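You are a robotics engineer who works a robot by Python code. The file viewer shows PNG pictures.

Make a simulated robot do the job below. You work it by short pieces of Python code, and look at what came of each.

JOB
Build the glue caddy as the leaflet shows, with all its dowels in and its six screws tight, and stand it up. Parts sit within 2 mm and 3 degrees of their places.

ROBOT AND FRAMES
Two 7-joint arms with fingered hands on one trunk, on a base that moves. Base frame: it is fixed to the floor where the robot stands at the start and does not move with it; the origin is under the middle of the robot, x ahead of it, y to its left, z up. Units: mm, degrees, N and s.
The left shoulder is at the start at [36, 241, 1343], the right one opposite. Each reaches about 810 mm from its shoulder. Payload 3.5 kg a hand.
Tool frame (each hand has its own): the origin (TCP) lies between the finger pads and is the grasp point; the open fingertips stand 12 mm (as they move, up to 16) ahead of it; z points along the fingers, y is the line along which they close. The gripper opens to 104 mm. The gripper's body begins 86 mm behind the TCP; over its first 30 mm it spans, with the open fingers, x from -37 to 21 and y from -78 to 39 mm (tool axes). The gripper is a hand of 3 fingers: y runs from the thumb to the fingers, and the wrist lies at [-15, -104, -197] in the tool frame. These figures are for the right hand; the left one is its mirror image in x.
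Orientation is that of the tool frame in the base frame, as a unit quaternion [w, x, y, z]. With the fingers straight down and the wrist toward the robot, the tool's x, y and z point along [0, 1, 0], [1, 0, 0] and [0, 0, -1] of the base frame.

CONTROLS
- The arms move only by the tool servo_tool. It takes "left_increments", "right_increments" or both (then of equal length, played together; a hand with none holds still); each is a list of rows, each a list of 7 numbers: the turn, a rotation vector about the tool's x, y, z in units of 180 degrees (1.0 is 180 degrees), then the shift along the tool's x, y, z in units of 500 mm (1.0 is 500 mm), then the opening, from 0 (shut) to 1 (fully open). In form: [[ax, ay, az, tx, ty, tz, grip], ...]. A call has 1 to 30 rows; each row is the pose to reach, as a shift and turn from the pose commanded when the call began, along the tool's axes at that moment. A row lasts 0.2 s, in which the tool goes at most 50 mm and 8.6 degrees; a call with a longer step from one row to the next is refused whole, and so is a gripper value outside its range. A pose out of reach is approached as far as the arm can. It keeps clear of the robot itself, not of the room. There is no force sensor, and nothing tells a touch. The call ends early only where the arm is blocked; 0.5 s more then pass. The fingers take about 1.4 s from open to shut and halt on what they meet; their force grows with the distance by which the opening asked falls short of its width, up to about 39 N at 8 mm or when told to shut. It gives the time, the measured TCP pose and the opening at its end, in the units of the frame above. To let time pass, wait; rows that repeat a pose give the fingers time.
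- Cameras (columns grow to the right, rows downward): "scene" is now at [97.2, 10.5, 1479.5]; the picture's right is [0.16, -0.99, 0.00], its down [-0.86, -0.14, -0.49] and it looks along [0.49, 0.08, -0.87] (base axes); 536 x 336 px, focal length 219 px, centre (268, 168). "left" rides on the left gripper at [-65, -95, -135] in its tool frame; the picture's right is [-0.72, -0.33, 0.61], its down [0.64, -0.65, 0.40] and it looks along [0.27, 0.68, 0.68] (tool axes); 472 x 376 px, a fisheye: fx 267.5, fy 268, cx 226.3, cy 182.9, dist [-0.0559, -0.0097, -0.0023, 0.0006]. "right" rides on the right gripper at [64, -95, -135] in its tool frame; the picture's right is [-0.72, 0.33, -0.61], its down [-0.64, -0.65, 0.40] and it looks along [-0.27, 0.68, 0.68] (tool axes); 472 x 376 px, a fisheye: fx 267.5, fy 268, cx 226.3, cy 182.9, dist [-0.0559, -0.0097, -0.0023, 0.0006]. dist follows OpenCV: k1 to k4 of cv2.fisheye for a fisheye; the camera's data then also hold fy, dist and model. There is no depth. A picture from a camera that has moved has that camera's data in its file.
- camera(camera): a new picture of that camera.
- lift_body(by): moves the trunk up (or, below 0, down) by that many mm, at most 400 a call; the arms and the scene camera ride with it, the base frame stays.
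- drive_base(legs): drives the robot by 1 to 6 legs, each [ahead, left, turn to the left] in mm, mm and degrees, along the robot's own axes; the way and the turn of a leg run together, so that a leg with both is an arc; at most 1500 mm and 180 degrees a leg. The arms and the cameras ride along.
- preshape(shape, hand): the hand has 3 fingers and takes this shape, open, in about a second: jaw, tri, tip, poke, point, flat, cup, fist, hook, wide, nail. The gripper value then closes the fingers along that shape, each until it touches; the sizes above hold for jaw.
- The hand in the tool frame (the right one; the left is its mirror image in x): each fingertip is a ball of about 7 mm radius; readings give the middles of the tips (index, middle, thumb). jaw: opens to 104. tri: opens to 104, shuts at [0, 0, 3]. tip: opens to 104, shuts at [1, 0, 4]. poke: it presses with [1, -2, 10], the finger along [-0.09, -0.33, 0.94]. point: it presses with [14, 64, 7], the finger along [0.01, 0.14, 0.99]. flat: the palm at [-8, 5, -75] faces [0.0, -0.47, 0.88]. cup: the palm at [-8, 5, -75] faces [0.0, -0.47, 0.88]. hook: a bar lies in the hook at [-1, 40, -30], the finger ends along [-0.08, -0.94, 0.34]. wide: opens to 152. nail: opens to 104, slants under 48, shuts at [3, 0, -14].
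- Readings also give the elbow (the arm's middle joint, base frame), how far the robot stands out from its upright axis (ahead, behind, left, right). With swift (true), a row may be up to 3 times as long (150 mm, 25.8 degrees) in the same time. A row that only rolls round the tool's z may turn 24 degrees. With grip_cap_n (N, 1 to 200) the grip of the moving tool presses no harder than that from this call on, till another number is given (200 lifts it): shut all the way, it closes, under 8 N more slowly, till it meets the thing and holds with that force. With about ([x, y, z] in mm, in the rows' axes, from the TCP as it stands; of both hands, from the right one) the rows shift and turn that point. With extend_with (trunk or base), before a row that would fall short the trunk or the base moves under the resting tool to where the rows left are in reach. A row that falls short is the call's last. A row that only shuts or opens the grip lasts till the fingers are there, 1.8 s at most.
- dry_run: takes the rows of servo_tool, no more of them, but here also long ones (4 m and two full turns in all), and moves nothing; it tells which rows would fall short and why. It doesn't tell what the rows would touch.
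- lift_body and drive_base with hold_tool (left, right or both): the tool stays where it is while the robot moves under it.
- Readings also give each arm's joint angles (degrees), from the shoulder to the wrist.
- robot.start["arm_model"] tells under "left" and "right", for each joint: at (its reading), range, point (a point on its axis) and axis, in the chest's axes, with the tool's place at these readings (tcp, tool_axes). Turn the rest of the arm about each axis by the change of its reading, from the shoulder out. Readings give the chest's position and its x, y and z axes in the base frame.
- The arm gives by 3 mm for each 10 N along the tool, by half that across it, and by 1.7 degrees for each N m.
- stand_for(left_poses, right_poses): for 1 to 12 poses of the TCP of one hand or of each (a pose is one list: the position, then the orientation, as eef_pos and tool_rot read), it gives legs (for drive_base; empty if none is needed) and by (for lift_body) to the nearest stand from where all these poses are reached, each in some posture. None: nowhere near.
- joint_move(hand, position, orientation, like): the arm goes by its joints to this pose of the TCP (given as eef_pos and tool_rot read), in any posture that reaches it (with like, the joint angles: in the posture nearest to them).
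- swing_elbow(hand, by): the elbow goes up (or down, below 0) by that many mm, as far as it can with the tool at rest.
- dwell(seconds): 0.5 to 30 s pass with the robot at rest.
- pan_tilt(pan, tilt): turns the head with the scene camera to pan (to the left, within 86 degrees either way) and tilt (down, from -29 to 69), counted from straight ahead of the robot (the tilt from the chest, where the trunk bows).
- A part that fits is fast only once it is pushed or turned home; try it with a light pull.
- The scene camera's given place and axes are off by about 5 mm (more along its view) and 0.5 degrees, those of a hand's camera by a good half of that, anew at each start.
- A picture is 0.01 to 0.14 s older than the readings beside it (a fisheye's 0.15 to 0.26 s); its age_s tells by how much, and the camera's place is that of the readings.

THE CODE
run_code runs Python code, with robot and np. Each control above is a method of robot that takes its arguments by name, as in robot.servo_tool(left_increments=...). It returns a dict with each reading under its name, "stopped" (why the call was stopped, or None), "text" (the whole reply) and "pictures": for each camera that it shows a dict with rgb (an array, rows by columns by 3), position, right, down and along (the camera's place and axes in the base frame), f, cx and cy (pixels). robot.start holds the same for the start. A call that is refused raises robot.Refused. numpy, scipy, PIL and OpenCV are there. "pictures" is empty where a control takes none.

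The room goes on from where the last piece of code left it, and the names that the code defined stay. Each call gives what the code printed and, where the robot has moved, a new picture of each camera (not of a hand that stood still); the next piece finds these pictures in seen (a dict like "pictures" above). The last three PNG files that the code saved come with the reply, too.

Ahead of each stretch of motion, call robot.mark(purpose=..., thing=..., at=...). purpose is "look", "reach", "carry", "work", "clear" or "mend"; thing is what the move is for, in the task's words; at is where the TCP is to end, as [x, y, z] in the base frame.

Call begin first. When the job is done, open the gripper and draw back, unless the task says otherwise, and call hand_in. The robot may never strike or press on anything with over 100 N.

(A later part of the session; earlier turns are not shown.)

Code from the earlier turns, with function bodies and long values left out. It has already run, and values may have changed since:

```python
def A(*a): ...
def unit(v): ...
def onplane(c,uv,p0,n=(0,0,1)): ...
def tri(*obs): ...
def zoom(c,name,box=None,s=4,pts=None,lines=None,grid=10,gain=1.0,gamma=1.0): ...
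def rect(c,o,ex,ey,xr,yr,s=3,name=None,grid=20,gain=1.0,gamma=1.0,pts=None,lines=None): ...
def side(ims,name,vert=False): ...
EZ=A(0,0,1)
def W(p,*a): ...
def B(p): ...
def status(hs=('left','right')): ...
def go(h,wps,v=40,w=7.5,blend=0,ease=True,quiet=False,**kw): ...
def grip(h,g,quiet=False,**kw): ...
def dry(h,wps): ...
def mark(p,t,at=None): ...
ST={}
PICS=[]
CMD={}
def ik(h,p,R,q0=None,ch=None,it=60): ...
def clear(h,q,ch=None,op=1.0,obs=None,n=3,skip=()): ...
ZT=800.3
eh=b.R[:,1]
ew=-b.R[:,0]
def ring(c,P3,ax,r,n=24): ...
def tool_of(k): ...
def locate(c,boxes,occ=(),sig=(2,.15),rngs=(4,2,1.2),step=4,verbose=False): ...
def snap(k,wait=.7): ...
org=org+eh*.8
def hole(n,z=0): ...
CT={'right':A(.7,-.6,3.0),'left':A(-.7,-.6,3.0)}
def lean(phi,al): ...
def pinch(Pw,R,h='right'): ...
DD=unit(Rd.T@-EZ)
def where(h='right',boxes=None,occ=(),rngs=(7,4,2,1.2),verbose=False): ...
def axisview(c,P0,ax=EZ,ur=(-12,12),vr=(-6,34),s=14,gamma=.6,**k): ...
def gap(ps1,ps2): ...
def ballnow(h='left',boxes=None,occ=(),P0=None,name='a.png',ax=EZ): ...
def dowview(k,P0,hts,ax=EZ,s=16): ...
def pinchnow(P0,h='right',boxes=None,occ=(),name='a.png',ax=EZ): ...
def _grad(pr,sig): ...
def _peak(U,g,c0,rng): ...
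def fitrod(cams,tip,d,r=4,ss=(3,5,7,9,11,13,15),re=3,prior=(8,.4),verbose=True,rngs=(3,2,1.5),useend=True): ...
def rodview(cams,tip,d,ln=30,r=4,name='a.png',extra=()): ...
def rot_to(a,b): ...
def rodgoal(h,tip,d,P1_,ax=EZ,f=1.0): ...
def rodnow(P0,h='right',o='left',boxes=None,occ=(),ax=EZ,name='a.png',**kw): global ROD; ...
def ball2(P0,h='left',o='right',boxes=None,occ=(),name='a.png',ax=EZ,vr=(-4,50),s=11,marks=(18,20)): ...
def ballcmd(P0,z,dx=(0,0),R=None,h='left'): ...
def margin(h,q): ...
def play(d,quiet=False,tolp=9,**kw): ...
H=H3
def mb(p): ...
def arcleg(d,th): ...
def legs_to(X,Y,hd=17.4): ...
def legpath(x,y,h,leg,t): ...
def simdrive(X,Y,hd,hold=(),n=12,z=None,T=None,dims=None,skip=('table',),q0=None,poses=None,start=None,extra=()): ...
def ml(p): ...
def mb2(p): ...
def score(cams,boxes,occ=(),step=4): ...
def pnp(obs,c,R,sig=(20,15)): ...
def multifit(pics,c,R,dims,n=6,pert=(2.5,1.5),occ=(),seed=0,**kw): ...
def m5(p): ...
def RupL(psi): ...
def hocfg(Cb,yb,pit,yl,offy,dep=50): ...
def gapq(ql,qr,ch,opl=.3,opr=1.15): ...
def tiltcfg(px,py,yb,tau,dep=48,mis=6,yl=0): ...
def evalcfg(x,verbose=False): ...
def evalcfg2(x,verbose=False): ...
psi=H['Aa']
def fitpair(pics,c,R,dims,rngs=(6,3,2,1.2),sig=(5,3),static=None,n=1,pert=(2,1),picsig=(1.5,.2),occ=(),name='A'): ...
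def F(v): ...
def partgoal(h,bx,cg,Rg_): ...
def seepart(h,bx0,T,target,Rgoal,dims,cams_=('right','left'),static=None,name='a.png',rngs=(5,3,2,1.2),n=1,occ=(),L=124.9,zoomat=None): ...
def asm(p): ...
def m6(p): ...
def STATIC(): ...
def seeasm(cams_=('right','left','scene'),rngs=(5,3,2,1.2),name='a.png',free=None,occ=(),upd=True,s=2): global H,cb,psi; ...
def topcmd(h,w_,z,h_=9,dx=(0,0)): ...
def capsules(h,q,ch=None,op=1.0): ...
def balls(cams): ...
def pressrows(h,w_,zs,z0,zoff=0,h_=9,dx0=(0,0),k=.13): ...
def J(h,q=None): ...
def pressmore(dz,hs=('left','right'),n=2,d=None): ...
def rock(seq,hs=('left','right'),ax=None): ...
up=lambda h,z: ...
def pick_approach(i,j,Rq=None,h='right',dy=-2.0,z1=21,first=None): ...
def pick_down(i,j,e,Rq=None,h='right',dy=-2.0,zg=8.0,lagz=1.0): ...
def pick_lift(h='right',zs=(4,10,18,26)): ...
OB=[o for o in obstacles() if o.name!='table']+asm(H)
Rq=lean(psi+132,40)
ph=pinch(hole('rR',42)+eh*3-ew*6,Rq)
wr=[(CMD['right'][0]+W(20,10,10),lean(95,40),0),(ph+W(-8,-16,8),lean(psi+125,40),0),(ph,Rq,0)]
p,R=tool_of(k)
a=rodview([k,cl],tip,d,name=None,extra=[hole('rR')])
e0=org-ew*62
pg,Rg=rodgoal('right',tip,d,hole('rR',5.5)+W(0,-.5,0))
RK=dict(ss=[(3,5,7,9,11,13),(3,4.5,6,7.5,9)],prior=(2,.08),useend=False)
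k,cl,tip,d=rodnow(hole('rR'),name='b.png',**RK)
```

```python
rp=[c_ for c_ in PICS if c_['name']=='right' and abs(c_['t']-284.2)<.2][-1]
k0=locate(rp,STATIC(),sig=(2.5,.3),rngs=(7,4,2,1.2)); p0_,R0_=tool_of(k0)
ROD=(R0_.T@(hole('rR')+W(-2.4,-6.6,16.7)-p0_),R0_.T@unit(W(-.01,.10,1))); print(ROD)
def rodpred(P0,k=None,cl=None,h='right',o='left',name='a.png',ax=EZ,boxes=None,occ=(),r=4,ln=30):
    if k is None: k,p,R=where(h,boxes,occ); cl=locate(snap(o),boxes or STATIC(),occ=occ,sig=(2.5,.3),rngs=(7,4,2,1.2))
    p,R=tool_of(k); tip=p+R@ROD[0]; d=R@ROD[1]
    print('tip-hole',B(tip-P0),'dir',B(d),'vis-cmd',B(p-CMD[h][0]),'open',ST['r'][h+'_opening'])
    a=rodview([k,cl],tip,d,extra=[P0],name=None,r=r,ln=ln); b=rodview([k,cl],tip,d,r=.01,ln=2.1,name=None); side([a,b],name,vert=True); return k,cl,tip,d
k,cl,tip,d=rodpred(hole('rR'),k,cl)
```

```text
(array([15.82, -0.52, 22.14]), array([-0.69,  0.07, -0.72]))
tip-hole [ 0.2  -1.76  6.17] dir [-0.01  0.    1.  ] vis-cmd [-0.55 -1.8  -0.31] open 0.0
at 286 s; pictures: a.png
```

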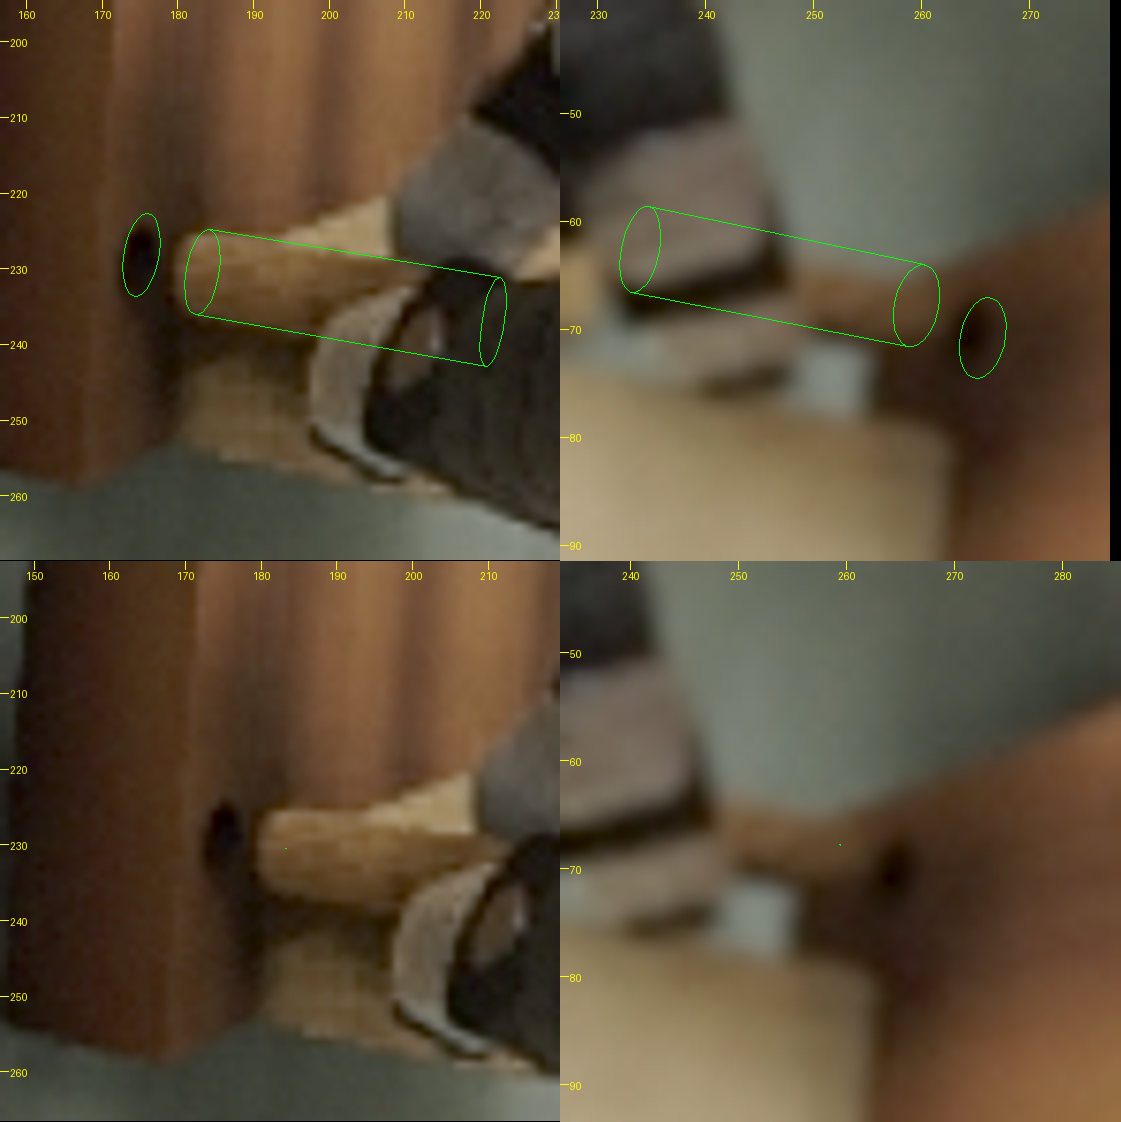

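```python
p0=CMD['right'][0]+W(-.4,1.0,0); Rg=CMD['right'][1]
mark('work','dowel',p0-EZ*10)
play({'right':[(p0-EZ*z,Rg,0) for z in (2,4,6,8,10)]},quiet=True)
k,cl,tip,d=rodpred(hole('rR'))
```

```text
tip-hole [ 0.27 -0.18 -5.07] dir [-0.  0.  1.] vis-cmd [ 0.02 -1.22 -1.55] open 0.5
at 287 s; pictures: scene, right, a.png
```

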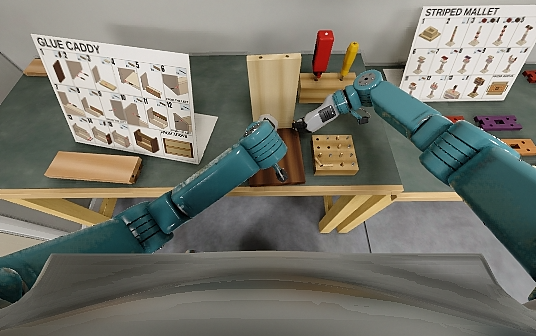

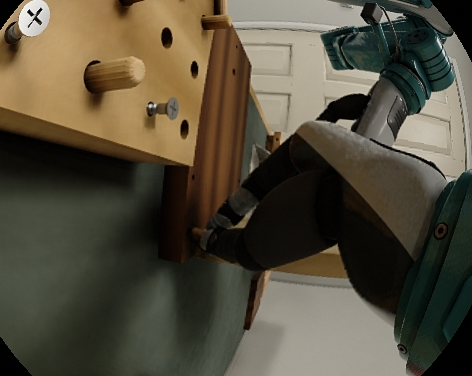

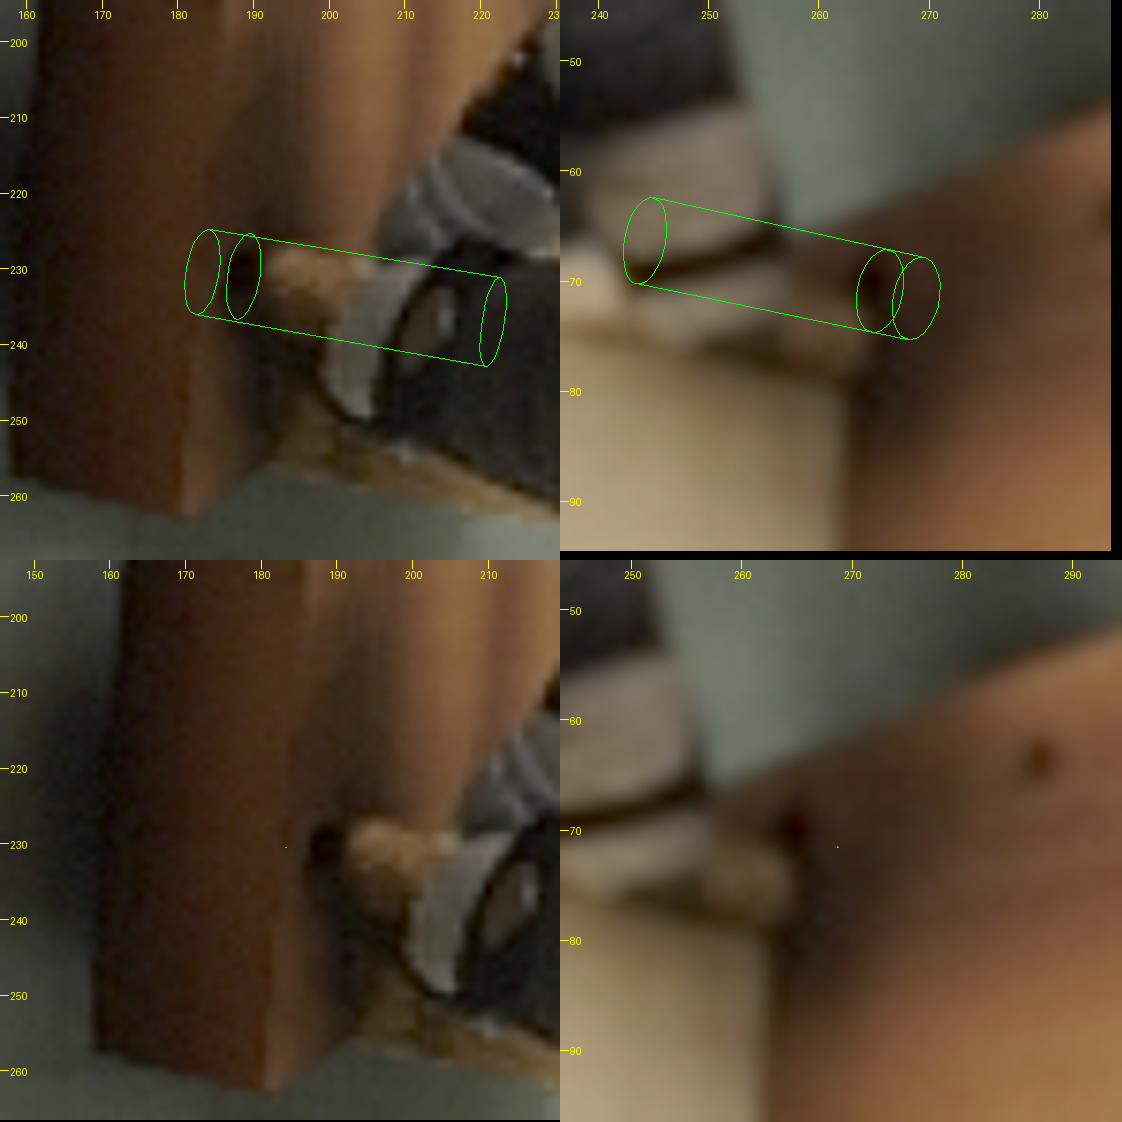

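```python
print(ST['r']['right_fingertips'],ST['r']['right_opening'])
p,R=tool_of(k); print([F(p+R@A(t)-hole('rR')).round(1) for t in ST['r']['right_fingertips']])
side([zoom(k,None,(170,200,240,270),12,gamma=.5),zoom(cl,None,(225,40,295,110),12,gamma=.6)],'a.png')
cs=snap('scene'); zoom(cs,'b.png',(280,105,330,145),16,gamma=.7)
```

```text
[[1.3, 6.3, 4.1], [-8.7, -4.0, -53.8], [0.7, -4.9, 1.5]] 0.5
[array([ 4.6,  2.4, 18.4]), array([ 19.7, -29.5,  66.5]), array([-2. , -6.9, 19.9])]
at 287 s; pictures: a.png, b.png
```

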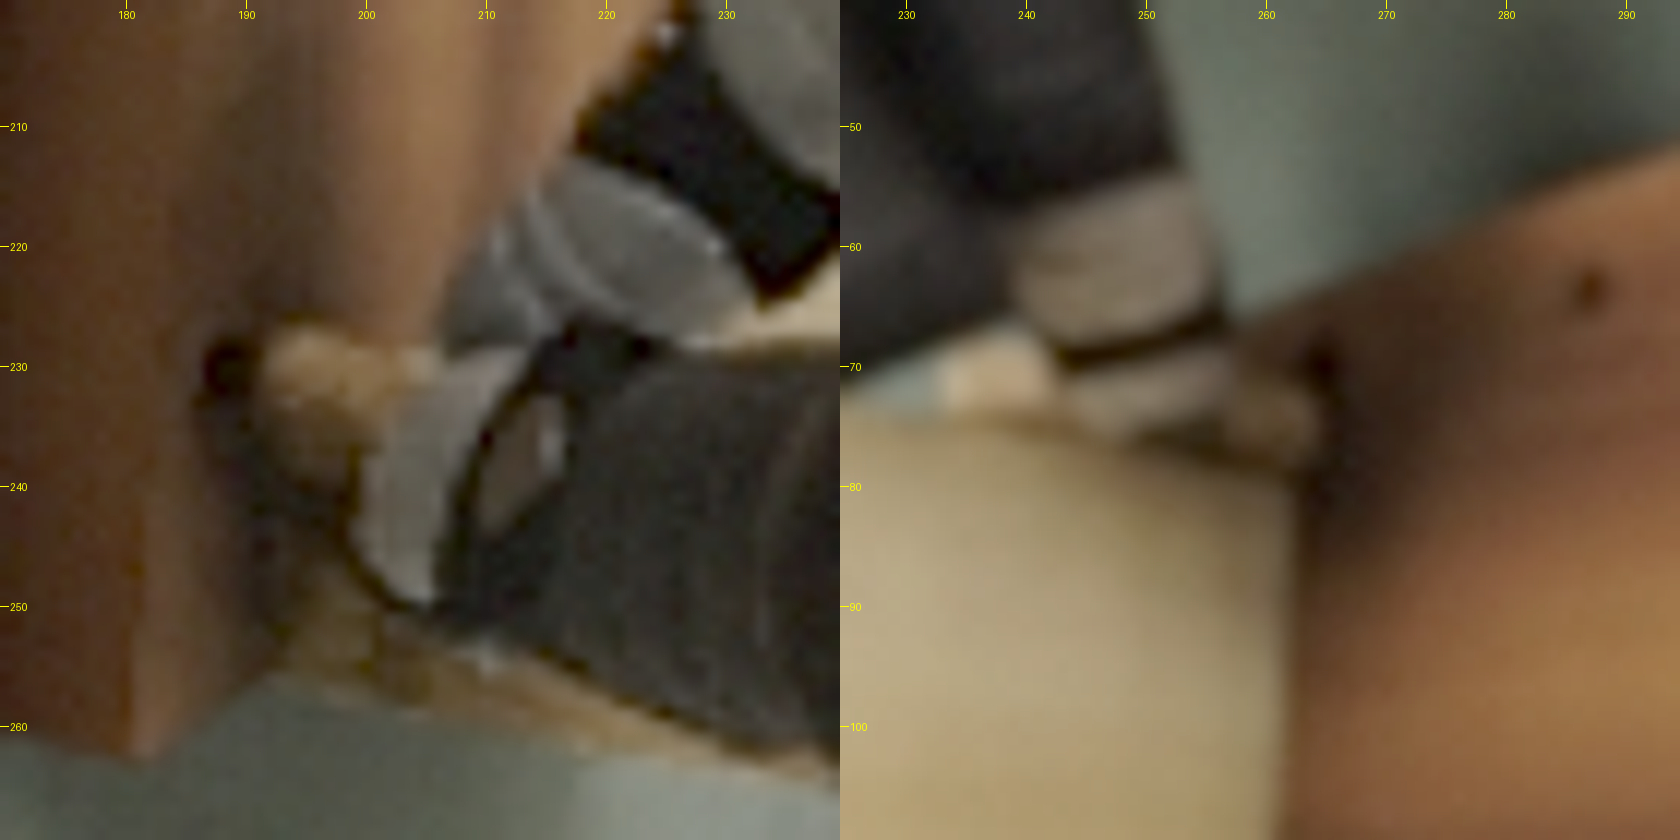

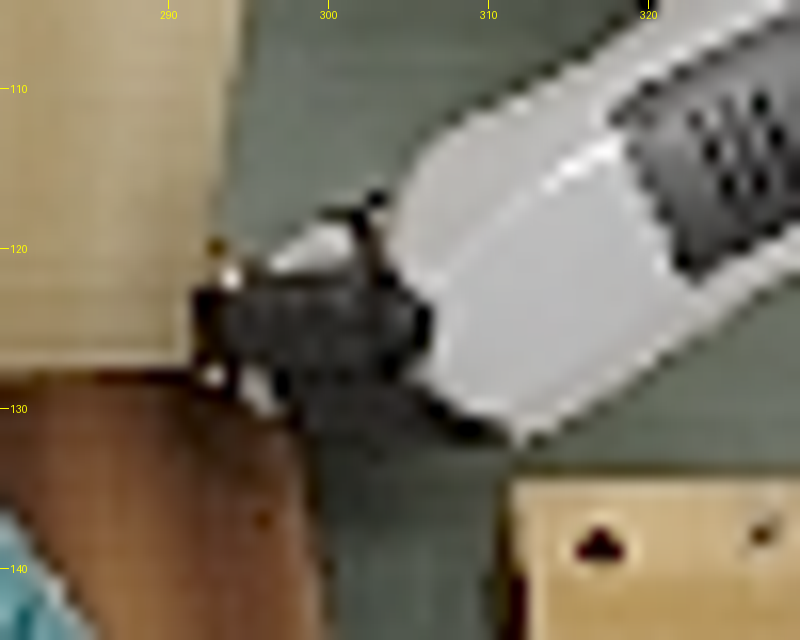

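```python
for uv in [(261.5,74.5),(262,74)]: print(F(onplane(cl,uv,ZT+18)-hole('rR')))
print(F(onplane(k,(193.5,232.5),ZT+18)-hole('rR')))
print(F(onplane(cl,(237.5,70.5),ZT+48)-hole('rR')))
P_,e_=tri((k,(194,232.5)),(cl,(261.3,74.3))); print(F(P_-hole('rR')),e_)
Pd=hole('rR')+eh*(-3)+ew*5
rodview([k,cl],Pd,EZ,name='a.png',extra=[hole('rR')])
```

```text
[-7.42  2.53  0.  ]
[-6.49  2.15  0.  ]
[-2.69  9.41  0.  ]
[-1.73  4.99 30.  ]
[-1.61  3.88  3.05] [0.61 0.61]
at 287 s; pictures: a.png
```

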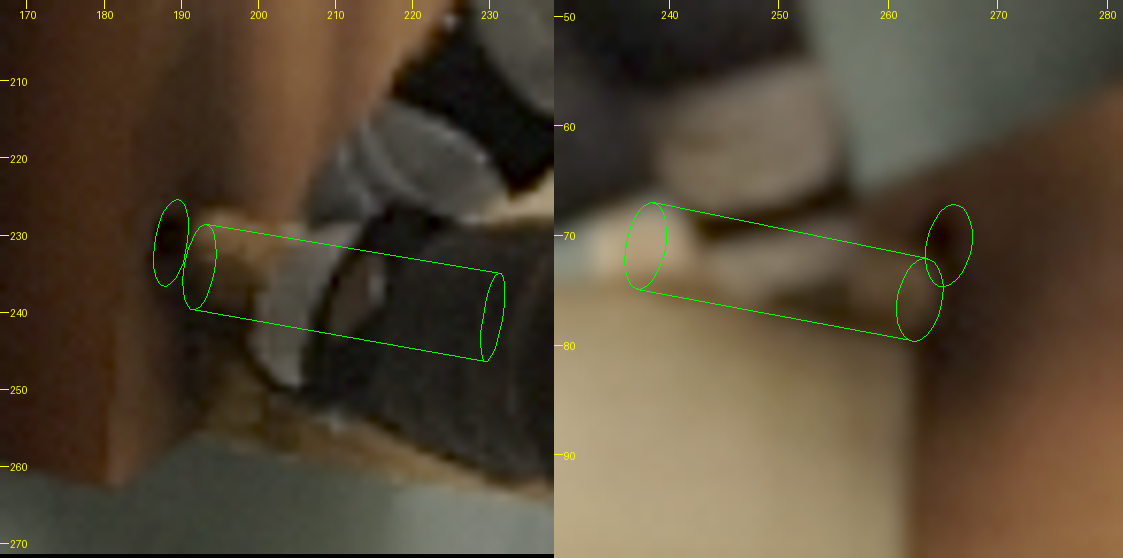

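```python
import time, inspect
names=[k for k,v in globals().items() if callable(v) and getattr(v,'__module__',None) in ('__main__',None, globals().get('__name__')) and not k.startswith('_')]
out=[]
for k in names:
    try:
        out.append(k+str(inspect.signature(globals()[k])))
    except Exception as e:
        out.append(k)
print('; '.join(out))
```

```text
up(h, z); A(*a); unit(v); camR(c); rays(c, uv); proj(c, P); onplane(c, uv, p0, n=(0, 0, 1)); tri(*obs); zoom(c, name, box=None, s=4, pts=None, lines=None, grid=10, gain=1.0, gamma=1.0); rect(c, o, ex, ey, xr, yr, s=3, name=None, grid=20, gain=1.0, gamma=1.0, pts=None, lines=None); top(c, z, xr, yr, s=3, name=None, **k); side(ims, name, vert=False); q2R(q); R2q(R); Rax(ax, deg); Rzy(z, y); f3(x, y); z5(x, y); z6(x, y); W(p, *a); B(p); topb(c, z, xr, yr, s=3, name=None, **k); meas(h, r=None); keep(r); snap(k, wait=0.7); resync(hs=('left', 'right')); status(hs=('left', 'right')); plan(p0, R0, g0, wps, v=40, w=7.5, blend=0, ease=True); torows(h, poses, base=None); play(d, quiet=False, tolp=9, **kw); go(h, wps, v=40, w=7.5, blend=0, ease=True, quiet=False, **kw); grip(h, g, quiet=False, **kw); dry(h, wps); mark(p, t, at=None); head(pan, tilt); yawR(a); legs_to(X, Y, hd=17.4); grab(r=None); fk_chest(h, q); chest(r=None); fk(h, q, ch=None); ik(h, p, R, q0=None, ch=None, it=60); chest_at(X, Y, z, hd=17.4); ikall(h, p, R, ch=None, n=14, seed=0); drive(X, Y, hd=17.4, **k); lift(by, **k); pose(p, R); cc(c, cal=None, extra=None); flat(name, X, Y, zb, yaw, dims); handmask(c, grow=5); samples(c, boxes, occ, step=5, skip=()); segs(boxes); search(c, S, smp, rng=3, minc=4); efit(pics, model, par, free, occ=(), rngs=(5, 3, 2, 1.5), calfree=(), picsig=None, skip=(), verbose=True, step=5, extra=None, calsig=None); overlay(c, boxes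, name=None, box=None, s=3, occ=(), pts=None, allv=False, **k); leafbox(p); m0(p); capsules(h, q, ch=None, op=1.0); obstacles(); clear(h, q, ch=None, op=1.0, obs=None, n=3, skip=()); ikpath(h, poses, q0=None, ch=None); check(h, poses, ch=None, q0=None, obs=None, skip=(), show=True); ori(yaw=0, pitch=0, roll=0); endview(c, X, Y, wd, s=5); toolview(c, h, plane='yz', s=6, name=None, off=0, ur=(-140, 100), vr=(-160, 30), **k); settle(h, p, R=None, tol=0.5, n=2, **k); aim(h, p, R); automask(c); m1(p); Rb(z, y); P2(yw); P1(yw); m2(p); hookpose(X, Y, yaw, z=810.5, pitch=-11, h='left'); arc(X, Y, d0, Rr, ang, n=6); mA(p); fitA(pics, X, Y, a, rngs=(8, 4, 2), occ=None); tips(h, r=None); tablebox(p); rel(h, c, R, use='cmd'); hand_for(T, c, R); part_from(T, p, Rh); fitheld(pics, c, R, dims, sig=(6, 6), rngs=(6, 3, 1.5), occ=(), name='A', picsig=(0.7, 0.08), verbose=True, skip=()); flatR(psi); panelpose(tcp, beta, phi, psi=0); boxpts(b, n=5); partclear(T, poses, dims, obs=None, n=3); m3(p); safe(h, wps, T=None, dims=None, mn=8, skip=(), extra=(), blend=0, pskip=None, **k); mS(p); pushpose(d, z=810.5); mall(p); blob(c, Pw, ex, ey, rad, s=6, dark=True, show=None); circ(c, P3, r, n=24); ring(c, P3, ax, r, n=24); cyl(c, p, q, r); tiplines(k, h); slot(i, j); tool_of(k); locate(c, boxes, occ=(), sig=(2, 0.15), rngs=(4, 2, 1.2), step=4, verbose=False); STATIC(); hole(n, z=0); lean(phi, al); pinch(Pw, R, h='right'); m4(p); remount(h); where(h='right', boxes=None, occ=(), rngs=(7, 4, 2, 1.2), verbose=False); nudge(h, d, **kw); heldview(k, h='right', top=6, ln=30, d=None, r=4, s=7, box=(160, 195, 250, 275), extra=[]); setframe(H_); axisview(c, P0, ax=array([0., 0., 1.]), ur=(-12, 12), vr=(-6, 34), s=14, gamma=0.6, **k); profile(c, P0, ax, zs, ur=10); look2(P0, ax=array([0., 0., 1.]), name='a.png',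 boxes=None, occ=(), h='right', o='left', s=16, extra=()); pokeR(yaw, h='left', f=1.0); refit(pics, H0, free=None, rngs=(12, 7, 4, 2, 1.2), occ=(), **k); gap(ps1, ps2); ballnow(h='left', boxes=None, occ=(), P0=None, name='a.png', ax=array([0., 0., 1.])); dowview(k, P0, hts, ax=array([0., 0., 1.]), s=16); pinchnow(P0, h='right', boxes=None, occ=(), name='a.png', ax=array([0., 0., 1.])); fitrod(cams, tip, d, r=4, ss=(3, 5, 7, 9, 11, 13, 15), re=3, prior=(8, 0.4), verbose=True, rngs=(3, 2, 1.5), useend=True); rodview(cams, tip, d, ln=30, r=4, name='a.png', extra=()); rot_to(a, b); rodgoal(h, tip, d, P1_, ax=array([0., 0., 1.]), f=1.0); rodnow(P0, h='right', o='left', boxes=None, occ=(), ax=array([0., 0., 1.]), name='a.png', **kw); ball2(P0, h='left', o='right', boxes=None, occ=(), name='a.png', ax=array([0., 0., 1.]), vr=(-4, 50), s=11, marks=(18, 20)); ballcmd(P0, z, dx=(0, 0), R=None, h='left'); margin(h, q); simdrive(X, Y, hd, hold=(), n=12, z=None, T=None, dims=None, skip=('table',), q0=None, poses=None, start=None, extra=()); mb(p); arcleg(d, th); legpath(x, y, h, leg, t); ml(p); mb2(p); score(cams, boxes, occ=(), step=4); pnp(obs, c, R, sig=(20, 15)); multifit(pics, c, R, dims, n=6, pert=(2.5, 1.5), occ=(), seed=0, **kw); m5(p); RupL(psi); hocfg(Cb, yb, pit, yl, offy, dep=50); gapq(ql, qr, ch, opl=0.3, opr=1.15); tiltcfg(px, py, yb, tau, dep=48, mis=6, yl=0); evalcfg(x, verbose=False); evalcfg2(x, verbose=False); fitpair(pics, c, R, dims, rngs=(6, 3, 2, 1.2), sig=(5, 3), static=None, n=1, pert=(2, 1), picsig=(1.5, 0.2), occ=(), name='A'); F(v); partgoal(h, bx, cg, Rg_); seepart(h, bx0, T, target, Rgoal, dims, cams_=('right', 'left'), static=None, name='a.png', rngs=(5, 3, 2, 1.2), n=1, occ=(), L=124.9, zoomat=None); asm(p); m6(p); seeasm(cams_=('right', 'left', 'scene'),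 rngs=(5, 3, 2, 1.2), name='a.png', free=None, occ=(), upd=True, s=2); topcmd(h, w_, z, h_=9, dx=(0, 0)); balls(cams); pressrows(h, w_, zs, z0, zoff=0, h_=9, dx0=(0, 0), k=0.13); J(h, q=None); pressmore(dz, hs=('left', 'right'), n=2, d=None); rock(seq, hs=('left', 'right'), ax=None); pick_approach(i, j, Rq=None, h='right', dy=-2.0, z1=21, first=None); pick_down(i, j, e, Rq=None, h='right', dy=-2.0, zg=8.0, lagz=1.0); pick_lift(h='right', zs=(4, 10, 18, 26)); rodpred(P0, k=None, cl=None, h='right', o='left', name='a.png', ax=array([0., 0., 1.]), boxes=None, occ=(), r=4, ln=30)
at 287 s; pictures: none, as the robot has not moved
```

```python
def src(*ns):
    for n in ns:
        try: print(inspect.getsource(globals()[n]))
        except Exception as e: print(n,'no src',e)
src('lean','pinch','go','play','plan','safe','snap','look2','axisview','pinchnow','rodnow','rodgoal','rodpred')
```

```text
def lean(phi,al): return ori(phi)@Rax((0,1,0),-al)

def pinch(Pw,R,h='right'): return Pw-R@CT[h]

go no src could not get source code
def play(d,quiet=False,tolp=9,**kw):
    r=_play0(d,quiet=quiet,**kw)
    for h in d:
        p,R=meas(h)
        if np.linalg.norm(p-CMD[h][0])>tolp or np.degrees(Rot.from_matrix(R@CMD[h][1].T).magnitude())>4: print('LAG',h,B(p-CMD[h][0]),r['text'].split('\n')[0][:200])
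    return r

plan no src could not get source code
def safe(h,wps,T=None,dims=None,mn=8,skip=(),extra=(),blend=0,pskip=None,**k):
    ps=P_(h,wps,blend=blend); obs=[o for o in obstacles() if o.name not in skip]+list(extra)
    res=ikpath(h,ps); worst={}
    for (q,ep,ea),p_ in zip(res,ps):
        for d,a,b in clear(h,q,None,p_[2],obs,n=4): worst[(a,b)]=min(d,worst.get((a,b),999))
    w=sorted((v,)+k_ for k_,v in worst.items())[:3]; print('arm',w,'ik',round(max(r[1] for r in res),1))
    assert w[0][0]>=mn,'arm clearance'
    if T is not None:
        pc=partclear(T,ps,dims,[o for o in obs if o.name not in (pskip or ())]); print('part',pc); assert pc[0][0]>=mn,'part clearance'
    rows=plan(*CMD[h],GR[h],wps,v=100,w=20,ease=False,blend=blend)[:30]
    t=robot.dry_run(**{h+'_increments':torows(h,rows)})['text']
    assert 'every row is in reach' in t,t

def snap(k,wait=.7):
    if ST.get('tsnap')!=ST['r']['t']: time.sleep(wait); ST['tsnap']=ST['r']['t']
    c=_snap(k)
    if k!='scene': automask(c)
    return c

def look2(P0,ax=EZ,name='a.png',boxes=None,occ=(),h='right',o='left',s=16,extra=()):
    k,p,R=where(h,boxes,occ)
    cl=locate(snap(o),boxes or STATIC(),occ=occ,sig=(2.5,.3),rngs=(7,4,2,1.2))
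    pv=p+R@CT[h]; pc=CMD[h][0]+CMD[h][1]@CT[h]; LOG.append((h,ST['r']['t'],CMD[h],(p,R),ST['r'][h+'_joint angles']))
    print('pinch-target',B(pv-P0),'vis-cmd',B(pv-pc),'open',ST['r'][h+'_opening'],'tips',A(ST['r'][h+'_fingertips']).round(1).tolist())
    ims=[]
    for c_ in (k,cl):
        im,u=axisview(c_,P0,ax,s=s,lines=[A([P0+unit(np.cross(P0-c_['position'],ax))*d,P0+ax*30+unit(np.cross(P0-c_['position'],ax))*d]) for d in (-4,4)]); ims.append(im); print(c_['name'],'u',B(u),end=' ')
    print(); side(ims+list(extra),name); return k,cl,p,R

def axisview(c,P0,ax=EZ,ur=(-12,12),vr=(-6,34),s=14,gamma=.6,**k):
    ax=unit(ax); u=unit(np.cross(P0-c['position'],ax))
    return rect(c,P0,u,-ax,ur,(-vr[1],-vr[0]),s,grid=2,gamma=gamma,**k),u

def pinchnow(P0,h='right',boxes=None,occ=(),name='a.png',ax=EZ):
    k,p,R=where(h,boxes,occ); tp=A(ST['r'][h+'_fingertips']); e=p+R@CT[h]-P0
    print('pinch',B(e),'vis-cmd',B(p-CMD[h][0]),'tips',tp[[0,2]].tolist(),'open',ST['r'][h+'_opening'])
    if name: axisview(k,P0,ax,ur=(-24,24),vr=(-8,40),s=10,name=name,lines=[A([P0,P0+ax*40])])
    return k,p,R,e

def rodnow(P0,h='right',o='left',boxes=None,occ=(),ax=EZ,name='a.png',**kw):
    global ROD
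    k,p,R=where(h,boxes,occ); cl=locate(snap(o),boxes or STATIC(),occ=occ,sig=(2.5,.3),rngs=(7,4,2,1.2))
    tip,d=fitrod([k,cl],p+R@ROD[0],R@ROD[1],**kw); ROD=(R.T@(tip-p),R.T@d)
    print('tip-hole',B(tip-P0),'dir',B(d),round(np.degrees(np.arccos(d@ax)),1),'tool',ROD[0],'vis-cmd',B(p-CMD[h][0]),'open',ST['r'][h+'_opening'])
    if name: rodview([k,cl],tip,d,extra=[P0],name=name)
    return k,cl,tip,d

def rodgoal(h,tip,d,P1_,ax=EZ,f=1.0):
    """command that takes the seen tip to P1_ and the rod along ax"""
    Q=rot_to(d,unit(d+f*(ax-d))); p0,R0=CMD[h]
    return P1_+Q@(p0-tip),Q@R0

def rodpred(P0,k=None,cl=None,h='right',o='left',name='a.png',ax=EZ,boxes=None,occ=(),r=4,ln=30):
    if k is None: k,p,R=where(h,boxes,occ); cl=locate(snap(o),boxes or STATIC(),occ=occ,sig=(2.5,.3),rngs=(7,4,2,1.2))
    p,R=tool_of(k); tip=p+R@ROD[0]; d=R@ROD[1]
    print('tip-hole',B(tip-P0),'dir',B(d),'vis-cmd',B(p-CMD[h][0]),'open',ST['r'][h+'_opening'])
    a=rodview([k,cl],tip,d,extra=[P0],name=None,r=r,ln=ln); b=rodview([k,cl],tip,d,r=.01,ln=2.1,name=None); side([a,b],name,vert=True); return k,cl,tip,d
at 287 s; pictures: none, as the robot has not moved
```

```python
status()
print({k:ST['r'][k] for k in ST['r'] if 'opening' in k or 'fingertips' in k})
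k,p,R=where('right')
cl=locate(snap('left'),STATIC(),sig=(2.5,.3),rngs=(7,4,2,1.2))
cs=snap('scene')
from PIL import Image
side([Image.fromarray(k['rgb']).resize((944,752)),Image.fromarray(cl['rgb']).resize((944,752))],'a.png')
Image.fromarray(cs['rgb']).resize((1072,672)).save('b.png')
print(F(p),F(p+R@CT['right']),CT,psi)
print(F(hole('rR')))
```

```text
left bench [ 405.38 -383.79  882.6 ] off [ 0.13 -0.25 -0.3 ] ang [-0.07 -0.03 -0.11] open 0.1 q [30.5, 3.8, -54.7, 101.0, -20.1, -89.7, 13.3] elbow [ 131. -191.  979.]
right bench [ 484.68 -517.31  839.3 ] off [-2.92 -1.71 -2.39] ang [-0.42  0.15  0.07] open 0.5 q [58.5, 19.2, -60.7, 41.4, 116.6, -70.5, -151.6] elbow [ 222. -744. 1078.]
t 287.2 robot bench [ -71.88 -420.65] head 17.0 chest z 1247.4 stopped None
{'left_opening': 0.1, 'left_fingertips': [[-2.7, -1.8, 2.1], [8.4, -3.7, -46.9], [-6.5, -2.9, -41.1]], 'right_opening': 0.5, 'right_fingertips': [[1.3, 6.3, 4.1], [-8.7, -4.0, -53.8], [0.7, -4.9, 1.5]]}
[-461.19 -539.08  839.66] [-462.63 -538.34  836.97] {'right': array([ 0.7, -0.6,  3. ]), 'left': array([-0.7, -0.6,  3. ])} 2.8570568216613292
[-462.88 -536.76  818.3 ]
at 287 s; pictures: a.png, b.png
```

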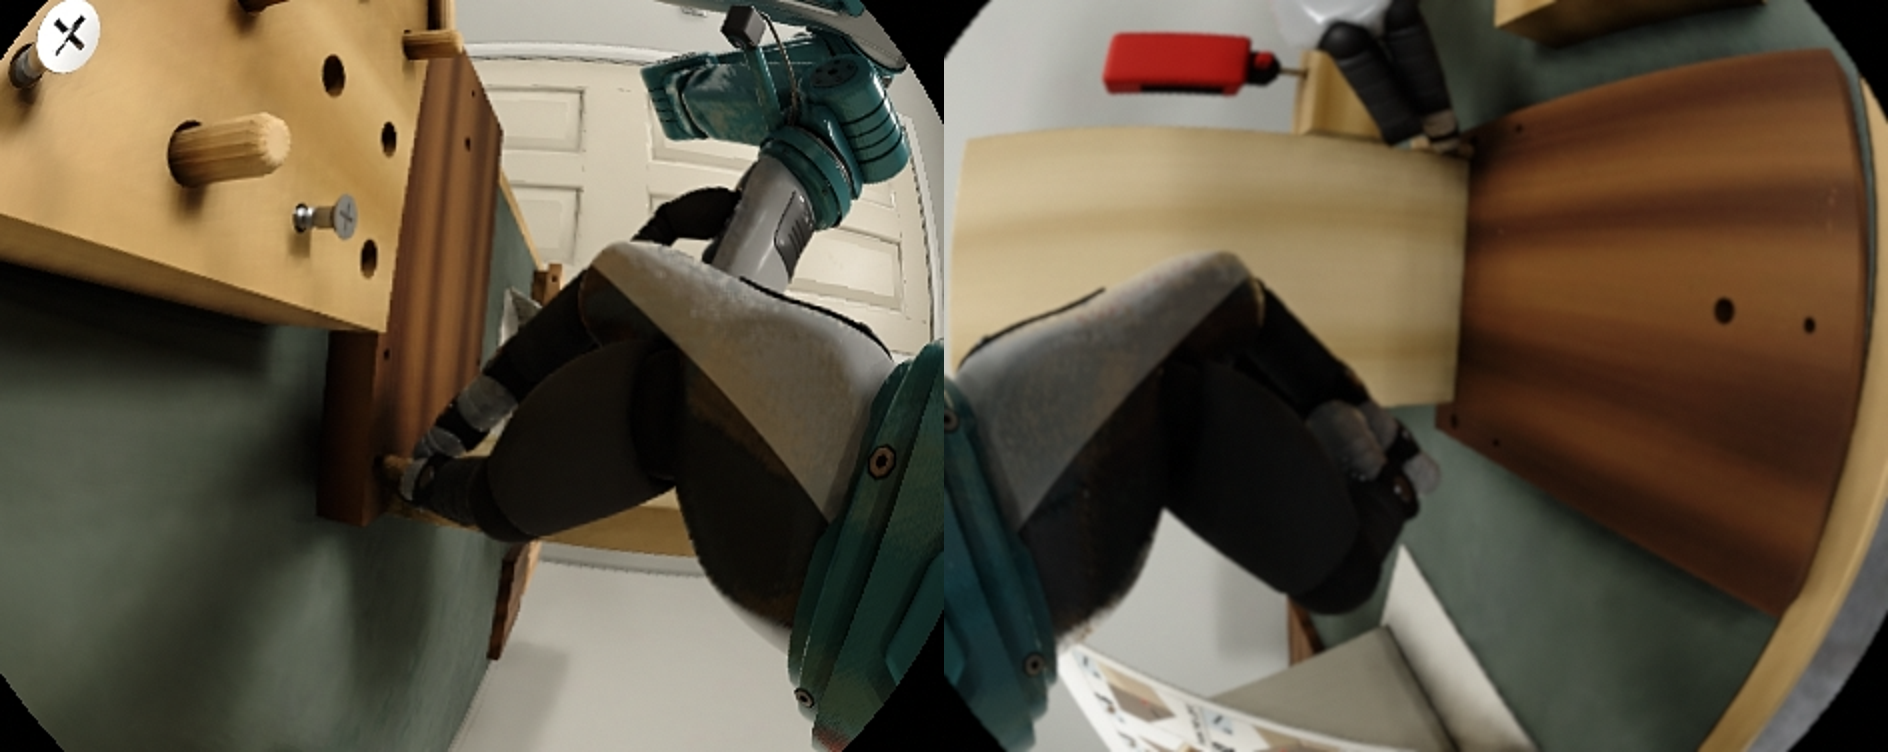

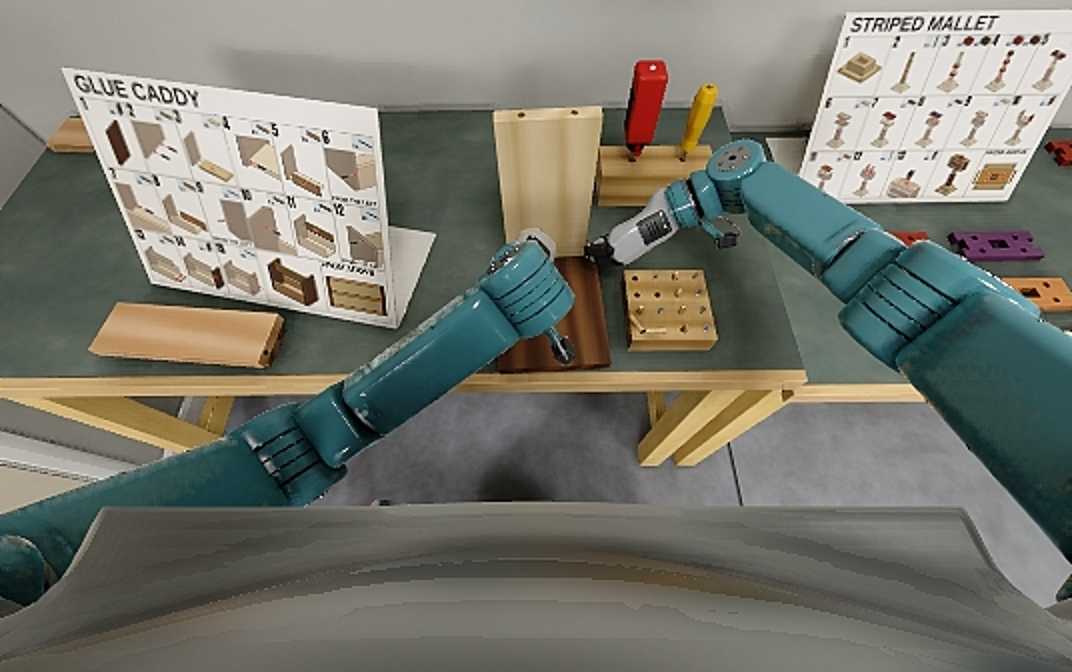

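```python
P0=hole('rR')
print(F(p-P0),F(p+R@CT['right']-P0))
ims=[]
for c_ in (k,cl):
    im,u=axisview(c_,P0,EZ,ur=(-26,26),vr=(-10,44),s=14,gamma=.55,lines=[ring(c_,P0,EZ,4)] if False else None); ims.append(im); print(c_['name'],'u',F(u),'cam',F(c_['position']-P0))
side(ims,'a.png')
tp=A(ST['r']['right_fingertips'])
for t in tp: print(F(p+R@t-P0))
print('axes',F(R[:,0]),F(R[:,1]),F(R[:,2]))
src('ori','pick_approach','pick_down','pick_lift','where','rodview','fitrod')
```

```text
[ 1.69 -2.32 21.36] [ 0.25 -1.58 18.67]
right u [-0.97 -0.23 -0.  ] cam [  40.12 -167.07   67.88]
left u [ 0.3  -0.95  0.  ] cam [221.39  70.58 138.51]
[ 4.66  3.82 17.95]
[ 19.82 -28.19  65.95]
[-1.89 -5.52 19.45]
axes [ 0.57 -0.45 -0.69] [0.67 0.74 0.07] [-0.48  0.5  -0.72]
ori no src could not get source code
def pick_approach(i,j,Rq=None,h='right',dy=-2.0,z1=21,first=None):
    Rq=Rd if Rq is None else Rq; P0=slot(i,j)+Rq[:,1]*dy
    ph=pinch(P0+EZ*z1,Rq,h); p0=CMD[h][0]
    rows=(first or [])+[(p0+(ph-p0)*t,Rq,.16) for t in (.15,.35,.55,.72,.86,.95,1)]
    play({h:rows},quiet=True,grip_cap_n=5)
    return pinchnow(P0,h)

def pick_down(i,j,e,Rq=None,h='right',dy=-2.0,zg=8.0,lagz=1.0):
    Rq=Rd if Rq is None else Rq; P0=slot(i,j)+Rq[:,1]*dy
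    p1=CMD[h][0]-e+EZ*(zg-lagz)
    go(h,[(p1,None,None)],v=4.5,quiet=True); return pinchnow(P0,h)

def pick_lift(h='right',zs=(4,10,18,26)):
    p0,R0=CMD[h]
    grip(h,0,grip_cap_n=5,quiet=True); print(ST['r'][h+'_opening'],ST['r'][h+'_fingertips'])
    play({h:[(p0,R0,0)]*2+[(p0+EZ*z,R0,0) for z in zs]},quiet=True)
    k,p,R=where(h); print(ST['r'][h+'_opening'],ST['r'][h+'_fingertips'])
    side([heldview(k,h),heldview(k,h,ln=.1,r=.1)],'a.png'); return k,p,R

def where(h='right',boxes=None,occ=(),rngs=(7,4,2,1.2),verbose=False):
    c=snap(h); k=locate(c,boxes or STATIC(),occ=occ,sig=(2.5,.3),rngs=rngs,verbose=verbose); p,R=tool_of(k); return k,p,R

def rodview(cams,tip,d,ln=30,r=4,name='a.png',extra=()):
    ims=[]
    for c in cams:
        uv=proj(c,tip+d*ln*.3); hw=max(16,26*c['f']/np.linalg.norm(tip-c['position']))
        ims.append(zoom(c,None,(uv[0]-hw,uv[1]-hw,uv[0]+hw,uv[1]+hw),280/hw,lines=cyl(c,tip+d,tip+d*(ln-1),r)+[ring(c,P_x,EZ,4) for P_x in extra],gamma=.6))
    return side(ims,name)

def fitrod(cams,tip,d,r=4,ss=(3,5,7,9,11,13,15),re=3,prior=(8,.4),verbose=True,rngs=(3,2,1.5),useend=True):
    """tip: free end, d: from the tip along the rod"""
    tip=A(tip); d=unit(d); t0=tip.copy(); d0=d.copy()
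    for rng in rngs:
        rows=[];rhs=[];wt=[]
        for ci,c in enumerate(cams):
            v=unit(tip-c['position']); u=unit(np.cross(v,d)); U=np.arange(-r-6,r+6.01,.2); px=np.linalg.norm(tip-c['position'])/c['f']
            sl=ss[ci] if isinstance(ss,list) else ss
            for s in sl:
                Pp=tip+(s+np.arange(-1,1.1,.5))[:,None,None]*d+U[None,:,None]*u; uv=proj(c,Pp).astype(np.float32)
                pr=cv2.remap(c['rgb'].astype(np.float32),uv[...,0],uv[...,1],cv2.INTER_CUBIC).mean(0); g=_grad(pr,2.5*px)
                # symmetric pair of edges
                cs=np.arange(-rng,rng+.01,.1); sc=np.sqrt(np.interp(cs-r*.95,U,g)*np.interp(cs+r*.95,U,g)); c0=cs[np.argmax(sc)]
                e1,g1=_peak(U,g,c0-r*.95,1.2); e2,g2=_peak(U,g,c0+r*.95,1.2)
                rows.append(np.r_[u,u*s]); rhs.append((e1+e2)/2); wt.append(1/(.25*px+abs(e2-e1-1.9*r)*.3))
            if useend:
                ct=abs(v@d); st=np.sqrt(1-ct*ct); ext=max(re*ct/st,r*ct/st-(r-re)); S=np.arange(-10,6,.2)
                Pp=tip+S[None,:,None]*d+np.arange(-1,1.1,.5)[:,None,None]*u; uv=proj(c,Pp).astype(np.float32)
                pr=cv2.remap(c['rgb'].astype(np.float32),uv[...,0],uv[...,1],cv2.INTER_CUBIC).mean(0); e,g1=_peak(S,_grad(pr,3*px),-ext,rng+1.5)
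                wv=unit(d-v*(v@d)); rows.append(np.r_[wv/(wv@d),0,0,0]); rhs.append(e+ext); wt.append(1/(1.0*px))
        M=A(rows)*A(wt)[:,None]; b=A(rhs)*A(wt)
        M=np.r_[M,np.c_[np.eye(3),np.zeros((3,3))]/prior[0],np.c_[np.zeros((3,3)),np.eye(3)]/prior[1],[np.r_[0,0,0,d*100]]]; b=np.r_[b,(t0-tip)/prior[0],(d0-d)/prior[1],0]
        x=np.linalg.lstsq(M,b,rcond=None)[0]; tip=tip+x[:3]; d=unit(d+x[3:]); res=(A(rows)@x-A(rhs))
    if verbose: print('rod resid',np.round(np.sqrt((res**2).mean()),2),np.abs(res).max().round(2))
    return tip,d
at 287 s; pictures: a.png
```

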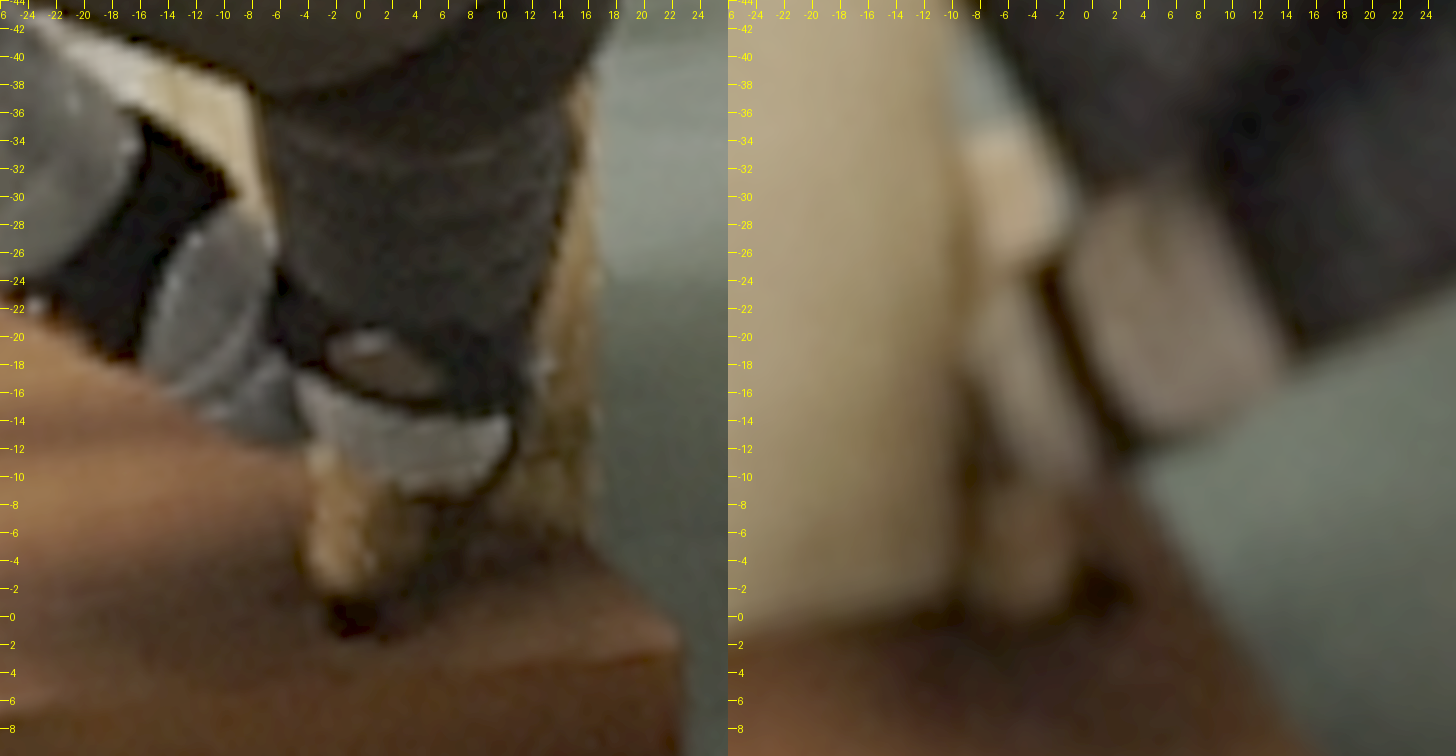

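```python
mark('mend','dowel',CMD['right'][0])
grip('right',.15,grip_cap_n=5)
k,p,R=where('right')
cl=locate(snap('left'),STATIC(),sig=(2.5,.3),rngs=(7,4,2,1.2))
def both(P0,cams,ur=(-26,26),vr=(-10,44),s=14,name='a.png',ax=EZ,**kw):
    ims=[]
    for c_ in cams:
        im,u=axisview(c_,P0,ax,ur=ur,vr=vr,s=s,gamma=.55,**kw); ims.append(im); print(c_['name'],'u',F(u),'cam',F(c_['position']-P0))
    side(ims,name)
both(P0,(k,cl))
tp=A(ST['r']['right_fingertips'])
for t in tp[[0,2]]: print(F(p+R@t-P0))
print(F(p+R@CT['right']-P0),'vis-cmd',F(p-CMD['right'][0]))
```

```text
right bench [ 484.93 -516.86  839.8 ] off [-2.67 -1.27 -1.89] ang [-0.54  0.01  0.1 ] open 15.3 q [58.5, 19.2, -60.7, 41.4, 116.6, -70.5, -151.6] elbow [ 222. -744. 1078.]
t 288.4 robot bench [ -71.88 -420.65] head 17.0 chest z 1247.5 stopped None
right u [-0.97 -0.23 -0.  ] cam [  39.48 -166.86   68.64]
left u [ 0.3  -0.95  0.  ] cam [221.59  70.66 138.61]
[ 9.21 12.   20.63]
[-10.27 -11.29  18.72]
[-0.11 -1.23 19.68] vis-cmd [-0.27  0.52 -1.02]
at 288 s; pictures: scene, right, a.png
```

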